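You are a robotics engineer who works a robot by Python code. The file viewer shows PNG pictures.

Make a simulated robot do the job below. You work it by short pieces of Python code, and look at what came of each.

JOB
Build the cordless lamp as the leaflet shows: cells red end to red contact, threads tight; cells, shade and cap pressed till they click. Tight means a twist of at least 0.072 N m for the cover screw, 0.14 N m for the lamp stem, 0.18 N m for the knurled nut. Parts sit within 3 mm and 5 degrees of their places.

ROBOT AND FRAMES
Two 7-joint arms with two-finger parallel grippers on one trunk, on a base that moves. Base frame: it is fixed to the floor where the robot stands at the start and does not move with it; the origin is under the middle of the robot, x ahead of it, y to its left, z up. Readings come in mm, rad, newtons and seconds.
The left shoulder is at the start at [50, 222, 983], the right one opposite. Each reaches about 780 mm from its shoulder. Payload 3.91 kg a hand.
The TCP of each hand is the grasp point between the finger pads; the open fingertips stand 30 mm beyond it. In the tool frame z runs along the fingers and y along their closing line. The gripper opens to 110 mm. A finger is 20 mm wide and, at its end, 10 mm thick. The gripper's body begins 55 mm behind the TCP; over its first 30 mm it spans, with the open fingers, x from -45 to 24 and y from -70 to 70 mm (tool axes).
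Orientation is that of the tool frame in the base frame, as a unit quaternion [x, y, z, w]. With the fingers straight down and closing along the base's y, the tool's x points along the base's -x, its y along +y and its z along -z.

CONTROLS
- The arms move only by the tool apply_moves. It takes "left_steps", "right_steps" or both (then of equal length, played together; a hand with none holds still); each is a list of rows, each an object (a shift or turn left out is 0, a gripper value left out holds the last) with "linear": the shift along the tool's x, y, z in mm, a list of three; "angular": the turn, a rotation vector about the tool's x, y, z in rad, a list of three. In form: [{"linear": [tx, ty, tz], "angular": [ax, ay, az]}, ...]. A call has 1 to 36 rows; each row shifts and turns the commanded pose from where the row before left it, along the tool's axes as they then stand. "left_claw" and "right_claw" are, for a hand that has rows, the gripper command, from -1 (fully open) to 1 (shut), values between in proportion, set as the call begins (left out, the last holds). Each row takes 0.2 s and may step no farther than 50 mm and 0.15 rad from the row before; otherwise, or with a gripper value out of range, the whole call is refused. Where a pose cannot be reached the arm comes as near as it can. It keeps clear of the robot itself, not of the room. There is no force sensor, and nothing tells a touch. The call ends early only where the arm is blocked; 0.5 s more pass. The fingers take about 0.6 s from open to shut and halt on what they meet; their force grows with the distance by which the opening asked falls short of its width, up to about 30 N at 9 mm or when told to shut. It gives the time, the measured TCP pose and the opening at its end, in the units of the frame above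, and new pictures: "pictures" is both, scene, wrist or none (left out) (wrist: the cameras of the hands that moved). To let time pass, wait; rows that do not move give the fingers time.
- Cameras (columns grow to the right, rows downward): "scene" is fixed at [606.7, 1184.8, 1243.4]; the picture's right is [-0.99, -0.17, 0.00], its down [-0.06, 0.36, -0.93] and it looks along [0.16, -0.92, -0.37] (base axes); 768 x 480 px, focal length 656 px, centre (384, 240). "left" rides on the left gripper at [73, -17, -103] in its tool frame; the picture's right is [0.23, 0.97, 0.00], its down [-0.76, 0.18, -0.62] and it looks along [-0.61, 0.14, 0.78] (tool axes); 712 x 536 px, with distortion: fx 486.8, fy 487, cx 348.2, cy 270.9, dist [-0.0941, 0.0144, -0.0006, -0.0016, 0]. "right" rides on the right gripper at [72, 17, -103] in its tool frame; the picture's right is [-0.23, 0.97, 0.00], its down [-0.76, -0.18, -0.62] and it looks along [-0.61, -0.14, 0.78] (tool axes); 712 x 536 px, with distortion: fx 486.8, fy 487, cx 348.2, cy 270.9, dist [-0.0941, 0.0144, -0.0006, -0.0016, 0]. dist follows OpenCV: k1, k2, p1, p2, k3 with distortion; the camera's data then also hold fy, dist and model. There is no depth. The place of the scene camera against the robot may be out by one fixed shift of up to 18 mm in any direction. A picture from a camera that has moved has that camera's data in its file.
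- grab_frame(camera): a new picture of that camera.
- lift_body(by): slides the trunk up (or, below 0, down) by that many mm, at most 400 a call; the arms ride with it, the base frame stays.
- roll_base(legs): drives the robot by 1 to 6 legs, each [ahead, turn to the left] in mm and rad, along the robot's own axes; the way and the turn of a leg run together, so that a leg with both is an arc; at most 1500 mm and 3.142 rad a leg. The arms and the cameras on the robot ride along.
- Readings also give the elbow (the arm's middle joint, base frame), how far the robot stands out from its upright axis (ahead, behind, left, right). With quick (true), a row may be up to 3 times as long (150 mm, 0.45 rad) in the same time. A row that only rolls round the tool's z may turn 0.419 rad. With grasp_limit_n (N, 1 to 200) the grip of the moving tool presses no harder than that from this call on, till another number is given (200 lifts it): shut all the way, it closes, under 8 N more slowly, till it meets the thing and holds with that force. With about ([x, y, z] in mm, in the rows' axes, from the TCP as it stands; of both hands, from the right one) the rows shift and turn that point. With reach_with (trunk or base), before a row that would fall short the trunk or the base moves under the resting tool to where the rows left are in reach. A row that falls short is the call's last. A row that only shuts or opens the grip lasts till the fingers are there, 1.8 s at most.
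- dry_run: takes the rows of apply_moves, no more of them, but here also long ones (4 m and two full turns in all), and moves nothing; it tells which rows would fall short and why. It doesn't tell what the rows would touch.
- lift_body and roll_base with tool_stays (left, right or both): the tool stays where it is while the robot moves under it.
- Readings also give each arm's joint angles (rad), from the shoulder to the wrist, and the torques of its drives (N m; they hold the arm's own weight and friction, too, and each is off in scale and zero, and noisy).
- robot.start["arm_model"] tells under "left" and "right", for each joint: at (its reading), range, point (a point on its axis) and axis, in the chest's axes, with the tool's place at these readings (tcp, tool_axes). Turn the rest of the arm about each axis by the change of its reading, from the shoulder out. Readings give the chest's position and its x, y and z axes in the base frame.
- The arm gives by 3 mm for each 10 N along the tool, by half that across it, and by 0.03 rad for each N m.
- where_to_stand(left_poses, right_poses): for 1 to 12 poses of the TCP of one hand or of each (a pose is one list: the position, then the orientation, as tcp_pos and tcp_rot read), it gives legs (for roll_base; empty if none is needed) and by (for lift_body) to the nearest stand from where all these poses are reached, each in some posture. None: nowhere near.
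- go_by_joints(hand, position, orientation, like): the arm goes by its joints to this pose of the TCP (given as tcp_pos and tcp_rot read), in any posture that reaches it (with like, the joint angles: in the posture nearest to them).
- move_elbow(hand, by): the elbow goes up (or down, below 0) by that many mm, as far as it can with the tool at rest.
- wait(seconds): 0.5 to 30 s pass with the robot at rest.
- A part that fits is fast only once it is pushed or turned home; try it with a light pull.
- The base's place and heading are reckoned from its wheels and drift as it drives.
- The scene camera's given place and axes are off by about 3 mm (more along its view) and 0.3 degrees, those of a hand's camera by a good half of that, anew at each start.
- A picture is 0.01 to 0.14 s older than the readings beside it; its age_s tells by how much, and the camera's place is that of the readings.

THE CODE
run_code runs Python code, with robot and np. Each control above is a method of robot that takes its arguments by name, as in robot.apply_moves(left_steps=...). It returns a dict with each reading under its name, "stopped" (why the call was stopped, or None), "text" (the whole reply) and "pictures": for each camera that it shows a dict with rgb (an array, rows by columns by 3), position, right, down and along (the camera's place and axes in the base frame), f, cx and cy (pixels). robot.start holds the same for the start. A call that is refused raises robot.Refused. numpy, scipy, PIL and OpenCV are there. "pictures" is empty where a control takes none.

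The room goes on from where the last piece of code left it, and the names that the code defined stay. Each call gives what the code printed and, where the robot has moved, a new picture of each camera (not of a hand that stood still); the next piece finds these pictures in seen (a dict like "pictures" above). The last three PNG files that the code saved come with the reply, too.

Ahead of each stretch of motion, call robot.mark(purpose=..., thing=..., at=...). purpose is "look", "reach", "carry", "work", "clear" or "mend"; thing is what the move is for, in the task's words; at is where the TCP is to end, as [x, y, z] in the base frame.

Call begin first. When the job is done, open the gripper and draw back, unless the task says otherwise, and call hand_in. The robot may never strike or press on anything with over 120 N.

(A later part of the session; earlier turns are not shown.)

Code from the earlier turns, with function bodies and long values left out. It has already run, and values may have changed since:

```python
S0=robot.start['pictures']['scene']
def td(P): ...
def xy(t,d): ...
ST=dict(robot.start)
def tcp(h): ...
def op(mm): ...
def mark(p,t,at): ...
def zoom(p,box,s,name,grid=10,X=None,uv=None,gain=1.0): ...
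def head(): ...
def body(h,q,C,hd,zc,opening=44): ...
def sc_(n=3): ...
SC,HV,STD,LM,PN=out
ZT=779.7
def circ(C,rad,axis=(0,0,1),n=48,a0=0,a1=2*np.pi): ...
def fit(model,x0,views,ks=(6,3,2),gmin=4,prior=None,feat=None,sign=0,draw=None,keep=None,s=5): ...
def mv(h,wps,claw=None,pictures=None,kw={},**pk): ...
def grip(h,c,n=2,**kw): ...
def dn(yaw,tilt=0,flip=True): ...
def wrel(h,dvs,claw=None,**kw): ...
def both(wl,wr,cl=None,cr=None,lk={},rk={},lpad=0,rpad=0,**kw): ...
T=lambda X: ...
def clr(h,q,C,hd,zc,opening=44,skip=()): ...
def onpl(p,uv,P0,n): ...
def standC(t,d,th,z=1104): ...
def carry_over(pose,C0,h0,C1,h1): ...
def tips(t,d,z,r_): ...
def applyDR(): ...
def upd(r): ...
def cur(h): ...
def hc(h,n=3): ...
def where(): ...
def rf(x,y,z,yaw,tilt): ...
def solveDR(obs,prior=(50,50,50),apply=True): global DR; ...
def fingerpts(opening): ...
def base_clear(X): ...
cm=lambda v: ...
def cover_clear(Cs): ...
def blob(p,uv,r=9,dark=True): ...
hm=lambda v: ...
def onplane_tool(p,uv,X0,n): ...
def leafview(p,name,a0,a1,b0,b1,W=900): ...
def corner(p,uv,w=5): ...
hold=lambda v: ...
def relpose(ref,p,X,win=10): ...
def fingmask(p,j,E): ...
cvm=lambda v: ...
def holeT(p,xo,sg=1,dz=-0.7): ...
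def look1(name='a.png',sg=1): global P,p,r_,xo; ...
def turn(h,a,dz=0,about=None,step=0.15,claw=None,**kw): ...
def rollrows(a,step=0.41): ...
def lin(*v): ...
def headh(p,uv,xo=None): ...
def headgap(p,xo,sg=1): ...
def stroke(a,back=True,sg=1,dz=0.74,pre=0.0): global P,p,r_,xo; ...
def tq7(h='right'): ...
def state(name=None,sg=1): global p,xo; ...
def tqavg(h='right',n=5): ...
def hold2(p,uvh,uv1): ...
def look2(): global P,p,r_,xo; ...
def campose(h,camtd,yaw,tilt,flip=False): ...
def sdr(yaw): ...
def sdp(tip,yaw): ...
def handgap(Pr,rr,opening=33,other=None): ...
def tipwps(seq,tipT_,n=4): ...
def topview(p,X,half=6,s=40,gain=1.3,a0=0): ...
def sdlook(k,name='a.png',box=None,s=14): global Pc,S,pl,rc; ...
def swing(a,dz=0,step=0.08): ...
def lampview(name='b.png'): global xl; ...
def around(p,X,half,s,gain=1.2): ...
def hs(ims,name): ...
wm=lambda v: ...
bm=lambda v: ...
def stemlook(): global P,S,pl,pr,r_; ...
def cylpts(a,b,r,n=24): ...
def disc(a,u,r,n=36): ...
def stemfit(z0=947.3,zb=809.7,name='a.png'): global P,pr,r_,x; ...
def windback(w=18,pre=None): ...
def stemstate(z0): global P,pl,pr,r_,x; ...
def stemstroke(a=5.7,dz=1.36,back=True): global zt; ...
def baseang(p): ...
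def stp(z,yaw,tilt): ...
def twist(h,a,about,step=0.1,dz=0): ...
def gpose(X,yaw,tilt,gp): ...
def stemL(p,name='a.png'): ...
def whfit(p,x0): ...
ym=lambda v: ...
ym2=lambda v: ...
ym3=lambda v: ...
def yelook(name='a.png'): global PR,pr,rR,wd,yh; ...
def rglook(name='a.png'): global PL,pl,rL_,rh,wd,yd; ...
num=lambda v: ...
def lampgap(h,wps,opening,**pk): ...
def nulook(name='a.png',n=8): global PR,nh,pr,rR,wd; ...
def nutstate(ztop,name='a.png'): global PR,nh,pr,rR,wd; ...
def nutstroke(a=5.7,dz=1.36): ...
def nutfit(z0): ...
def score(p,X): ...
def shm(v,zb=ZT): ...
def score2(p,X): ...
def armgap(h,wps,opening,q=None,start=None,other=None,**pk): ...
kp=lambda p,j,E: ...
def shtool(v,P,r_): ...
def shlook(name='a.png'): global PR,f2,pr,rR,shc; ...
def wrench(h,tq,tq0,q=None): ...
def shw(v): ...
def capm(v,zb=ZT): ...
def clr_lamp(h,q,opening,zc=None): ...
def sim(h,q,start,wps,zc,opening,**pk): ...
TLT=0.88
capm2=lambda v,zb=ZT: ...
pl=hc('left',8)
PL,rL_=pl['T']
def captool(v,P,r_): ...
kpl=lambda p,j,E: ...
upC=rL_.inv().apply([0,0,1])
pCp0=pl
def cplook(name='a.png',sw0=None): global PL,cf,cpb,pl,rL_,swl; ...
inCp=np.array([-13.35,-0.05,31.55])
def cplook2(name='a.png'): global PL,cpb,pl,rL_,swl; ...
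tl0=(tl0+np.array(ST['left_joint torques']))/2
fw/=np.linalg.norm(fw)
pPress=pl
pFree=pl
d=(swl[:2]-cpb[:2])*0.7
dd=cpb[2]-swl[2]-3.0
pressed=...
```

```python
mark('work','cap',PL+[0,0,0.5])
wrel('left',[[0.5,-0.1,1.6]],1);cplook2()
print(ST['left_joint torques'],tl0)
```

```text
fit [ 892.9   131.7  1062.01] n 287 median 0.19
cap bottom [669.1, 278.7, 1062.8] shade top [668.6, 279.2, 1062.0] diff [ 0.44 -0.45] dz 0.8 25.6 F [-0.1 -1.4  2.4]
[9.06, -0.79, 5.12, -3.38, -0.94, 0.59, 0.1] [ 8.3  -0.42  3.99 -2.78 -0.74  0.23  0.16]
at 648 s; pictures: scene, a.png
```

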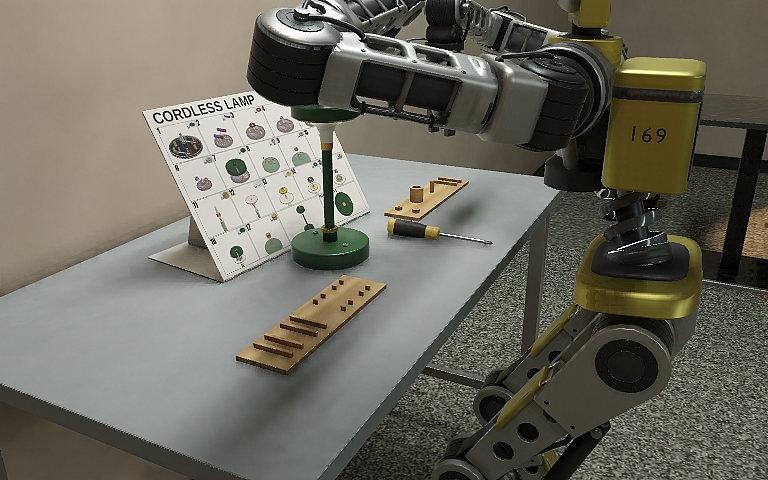

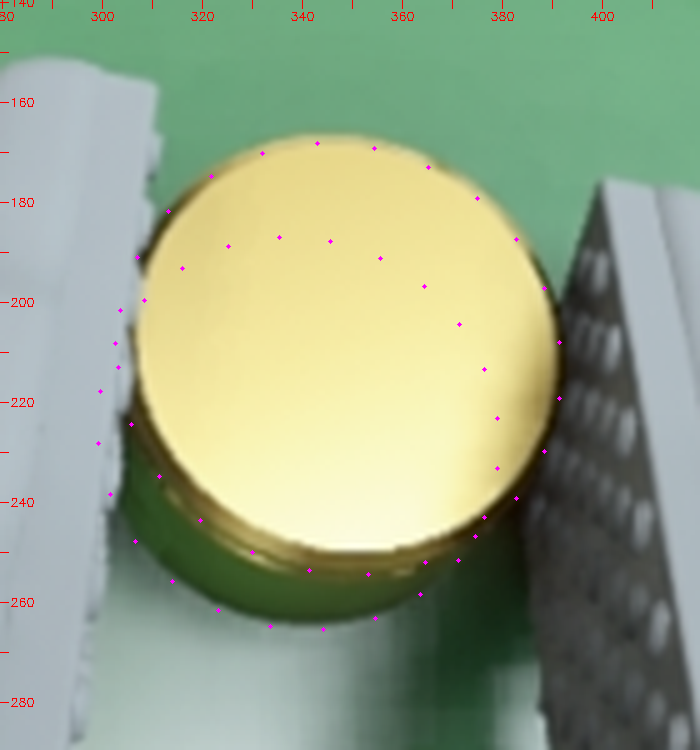

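```python
sL=cur('left');C=np.array(ST['chest position']);qL=np.array(ST['left_joint angles']);cam=np.array(SC['position'])
def los(q,zs=(1080,1060,1030)):
    X,rad=body('left',q,C[:2],head(),C[2],46);o=[]
    for z in zs:
        u=np.r_[xy(669,279),z]-cam;u/=np.linalg.norm(u);v=X-cam
        o.append(int((np.linalg.norm(v-np.outer(v@u,u),axis=1)-rad).min()))
    return o
for t_,d_,z_,yw,tl in[(860,230,1120,-0.3,TLT),(900,250,980,-0.2,TLT),(900,250,920,-0.2,TLT),(880,180,940,-0.3,0.6),(860,150,930,-0.3,0.3),(930,330,930,-0.2,TLT),(900,280,900,-0.3,0.6)]:
    w=[(sL[0]+[0,0,28]-fw*14,sL[1]),(np.r_[xy(800,240),1130],sL[1]),(np.r_[xy(t_,d_),z_],dn(yw,tl))]
    q,wo,em,mar=sim('left',qL,sL,w,C[2],46,blend=25);print((t_,d_,z_,yw,tl),los(q),wo,em,mar.min())
```

```text
(860, 230, 1120, -0.3, 0.88) [13, 16, 13] {'leaf': 211, 'wall': 375, 'cover': 274, 'lamp': 21, 'fin': 235} 0.0 0.15
(900, 250, 980, -0.2, 0.88) [-20, -32, -29] {'leaf': 183, 'wall': 375, 'cover': 188, 'lamp': 21, 'fin': 235} 0.0 0.07
(900, 250, 920, -0.2, 0.88) [37, 23, 2] {'leaf': 153, 'wall': 375, 'cover': 147, 'lamp': 21, 'fin': 235} 0.0 0.04
(880, 180, 940, -0.3, 0.6) [0, -7, -9] {'leaf': 212, 'wall': 375, 'cover': 162, 'lamp': 21, 'fin': 235} 8.0 0.0
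(860, 150, 930, -0.3, 0.3) [-1, 0, 0] {'leaf': 212, 'wall': 375, 'cover': 154, 'lamp': 21, 'fin': 235} 2.3 0.0
(930, 330, 930, -0.2, 0.88) [26, 14, -2] {'leaf': 100, 'wall': 303, 'cover': 183, 'lamp': 21, 'fin': 194} 0.0 0.15
(900, 280, 900, -0.3, 0.6) [23, 10, -8] {'leaf': 120, 'wall': 355, 'cover': 136, 'lamp': 21, 'fin': 222} 0.0 0.14
at 648 s; pictures: none, as the robot has not moved
```

```python
w=[(sL[0]+[0,0,30]-fw*12,sL[1]),(np.r_[xy(770,255),1140],sL[1]),(np.r_[xy(850,255),1150],sL[1])]
q,wo,em,mar=sim('left',qL,sL,w,C[2],46,blend=20);print(los(q),wo,em,mar.min())
mark('clear','cap',w[-1][0])
grip('left',op(46),n=1)
plR=hc('left',8)
mv('left',w,op(46),blend=20,soft=True)
SF=sc_(12);print(T(tcp('left')[0]),ST['left_opening'],ST['right_opening'])
zoom(SF,(280,65,370,165),9,'a.png',gain=1.3);zoom(SF,(270,140,400,280),7,'b.png',gain=1.3);zoom(plR,(160,80,500,350),2.8,'c.png',gain=1.2)
```

```text
[-13, -15, -17] {'leaf': 210, 'wall': 373, 'cover': 274, 'lamp': 21, 'fin': 234} 0.0 0.21
opening 45.8
[851.4, 254.0, 1149.9] 45.8 33.9
at 651 s; pictures: scene, left, a.png, b.png, c.png
```

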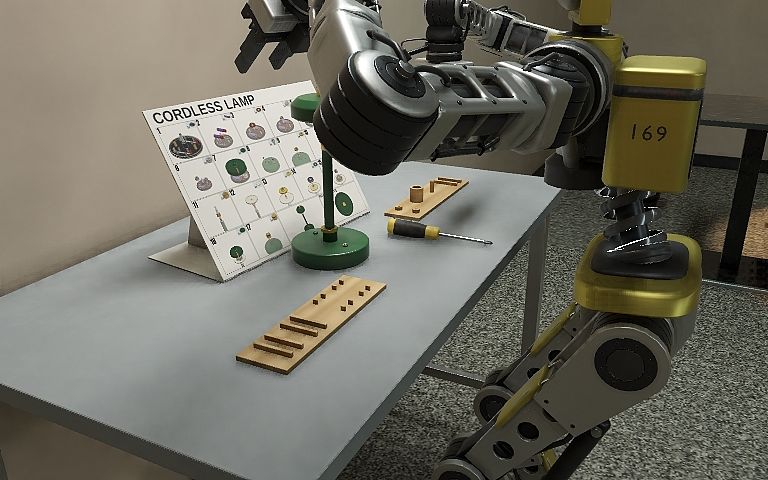

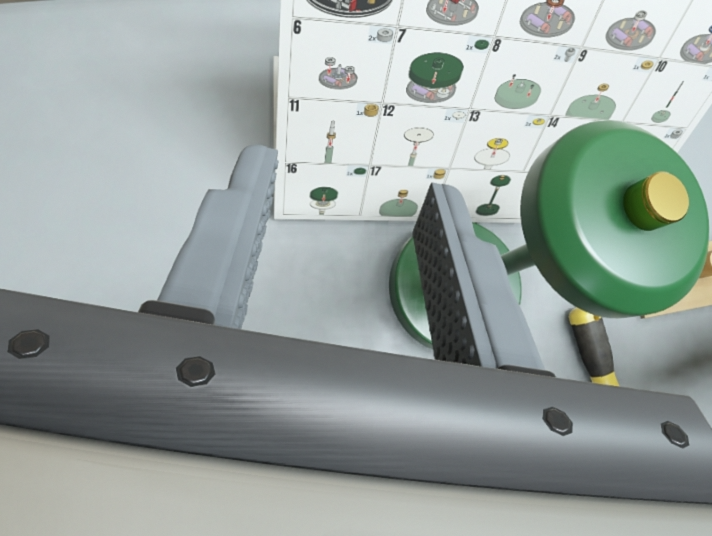

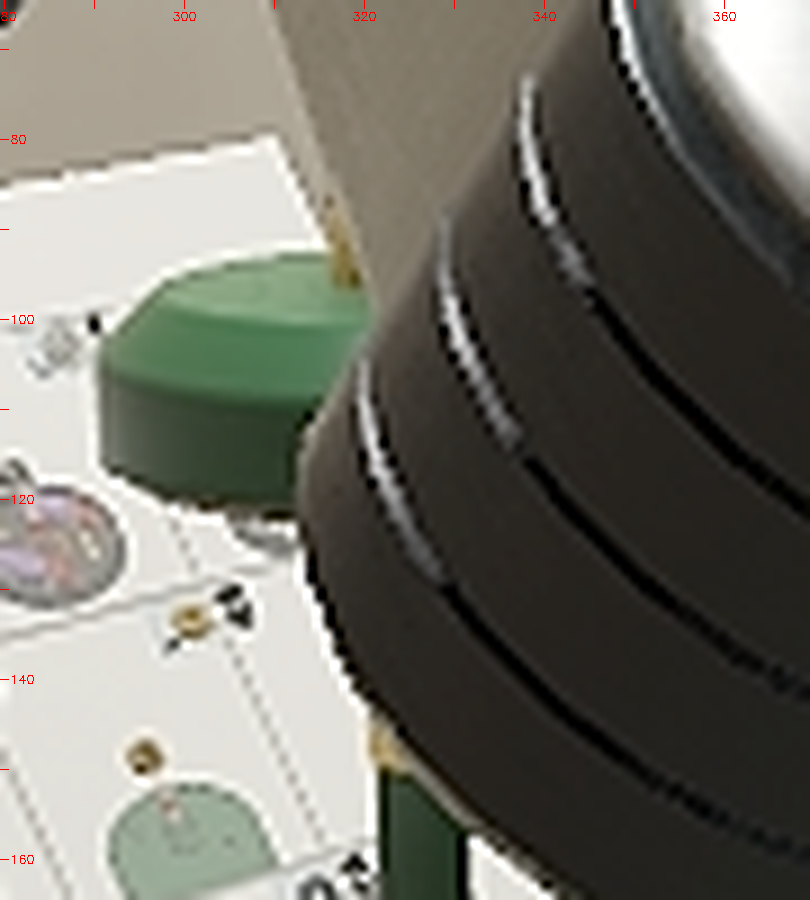

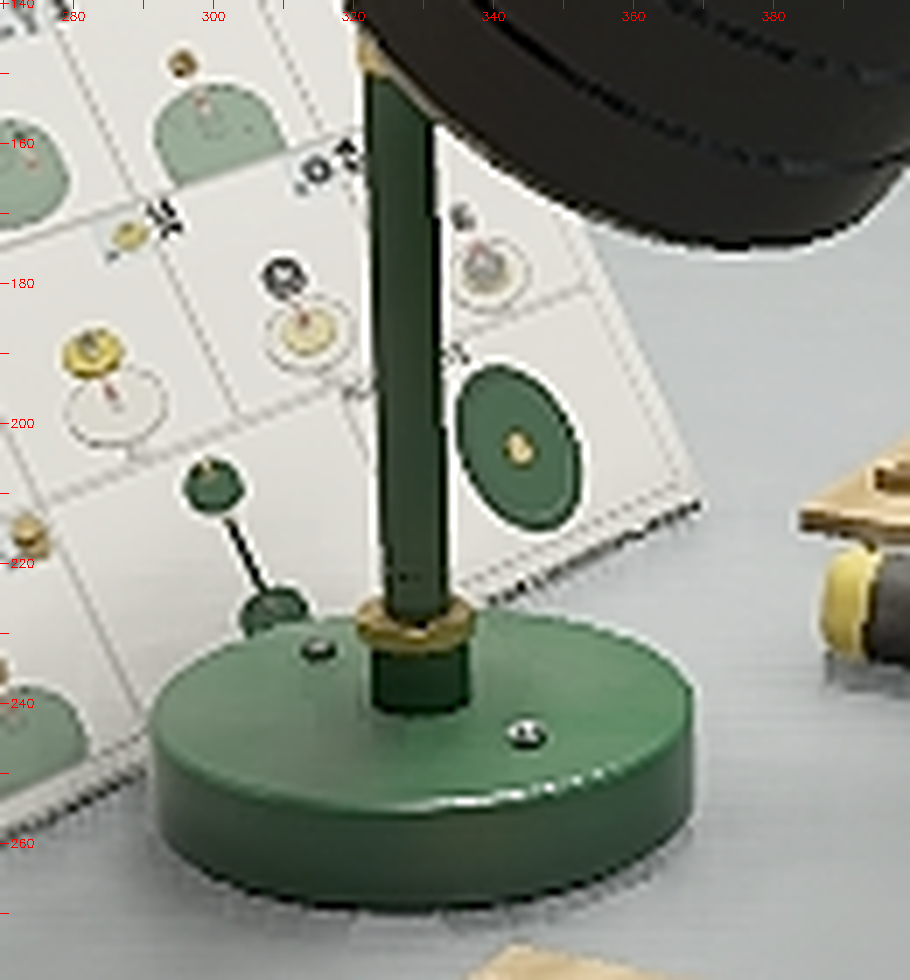

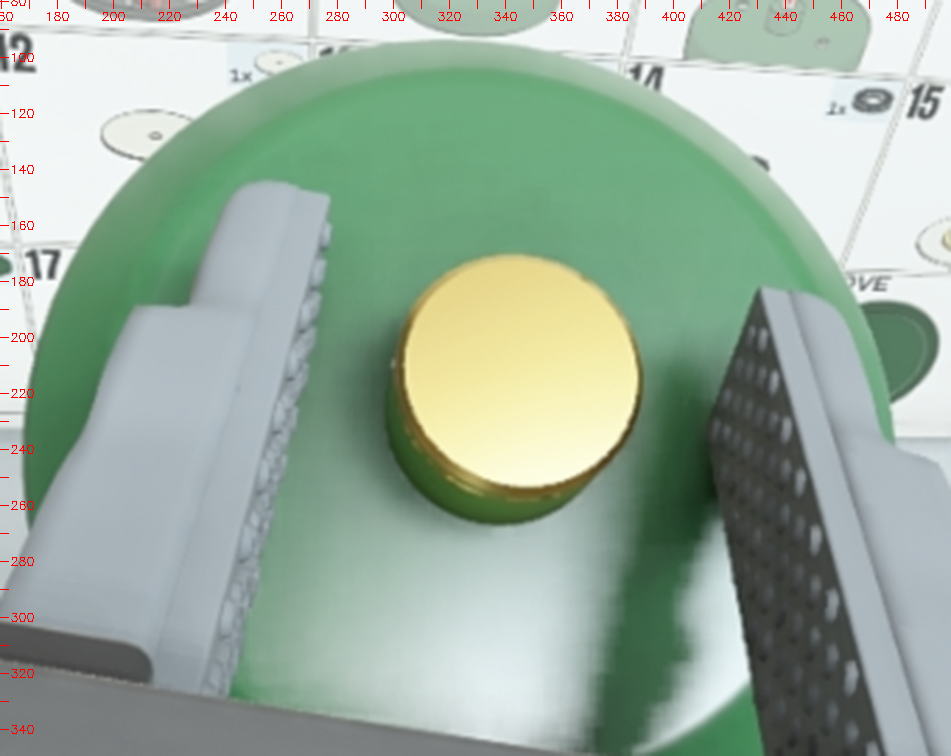

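```python
plF=hc('left',12)
kq=lambda p,j,E:(E[:,0]<708)&(E[:,1]>4)
sf=fit(lambda v:shw(v)[:1],np.r_[xy(669,279),1061.5],[plF],ks=(10,5,2),gmin=3,keep=kq)
sf5=fit(lambda v:shw(v)[:2],np.r_[sf,0,0],[plF],ks=(3,2),gmin=3,keep=kq)
cfz=fit(lambda v:[np.vstack([circ(v[:3],13.4),circ(np.array(v[:3])+[0,0,16.3],13.4)]),circ(np.array(v[:3])+[0,0,17],12.7)],np.r_[sf[:2],sf[2]+1],[plF],ks=(5,3,2),gmin=3,prior=[0.4,0.4,5])
print('shade',T(sf),'tilt deg',np.degrees(np.hypot(*sf5[3:])/100).round(2),'cap bottom',T(cfz),'gap',round(cfz[2]-sf[2],2))
zoom(plF,(600,150,712,250),9,'a.png',gain=1.2,X=np.vstack([circ(sf,13.4,n=24),circ(sf+[0,0,17],12.7,n=24)]))
hs([S0['rgb'],SF['rgb']],'b.png')
bf=fit(lambda v:[np.vstack([circ([v[0],v[1],ZT],69.5),circ([v[0],v[1],809],69.5)])],xy(670,278),[SF],ks=(3,2),gmin=3);print('base',td(bf))
```

```text
fit [ 892.14  132.41 1062.54] n 286 median 0.46
fit [ 892.08  131.35 1060.88   -2.14    0.41] n 490 median 0.41
fit [ 892.23  133.48 1064.3 ] n 168 median 0.17
shade [669.1, 278.2, 1062.5] tilt deg 1.25 cap bottom [670.1, 278.0, 1064.3] gap 1.76
fit [892.77 132.18] n 197 median 0.53
base [669.06 278.89]
at 651 s; pictures: a.png, b.png
```

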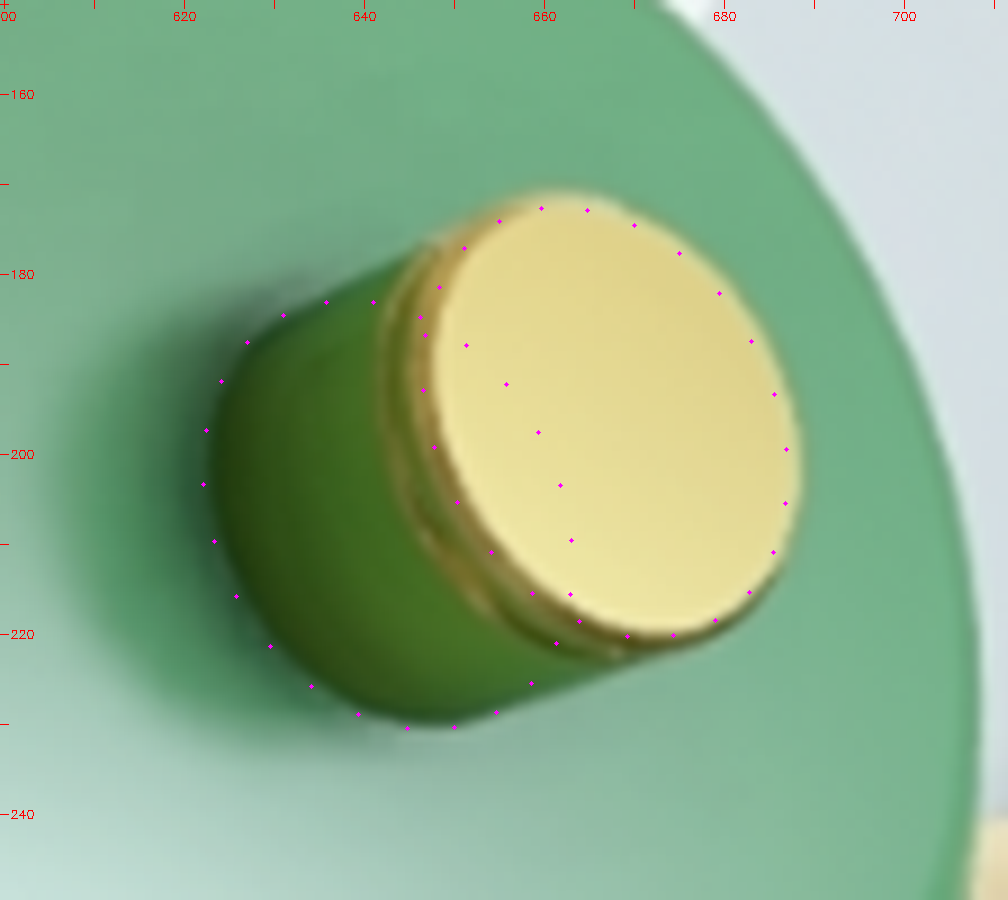

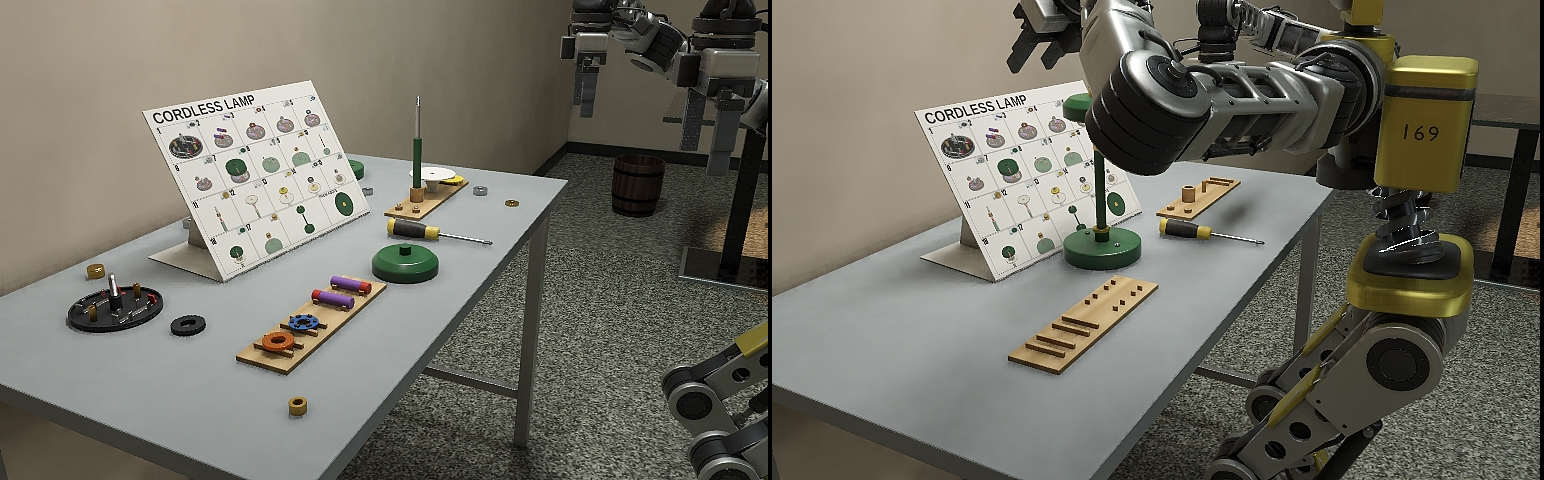

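Request:
hand_in()

```text
Handed in.
```

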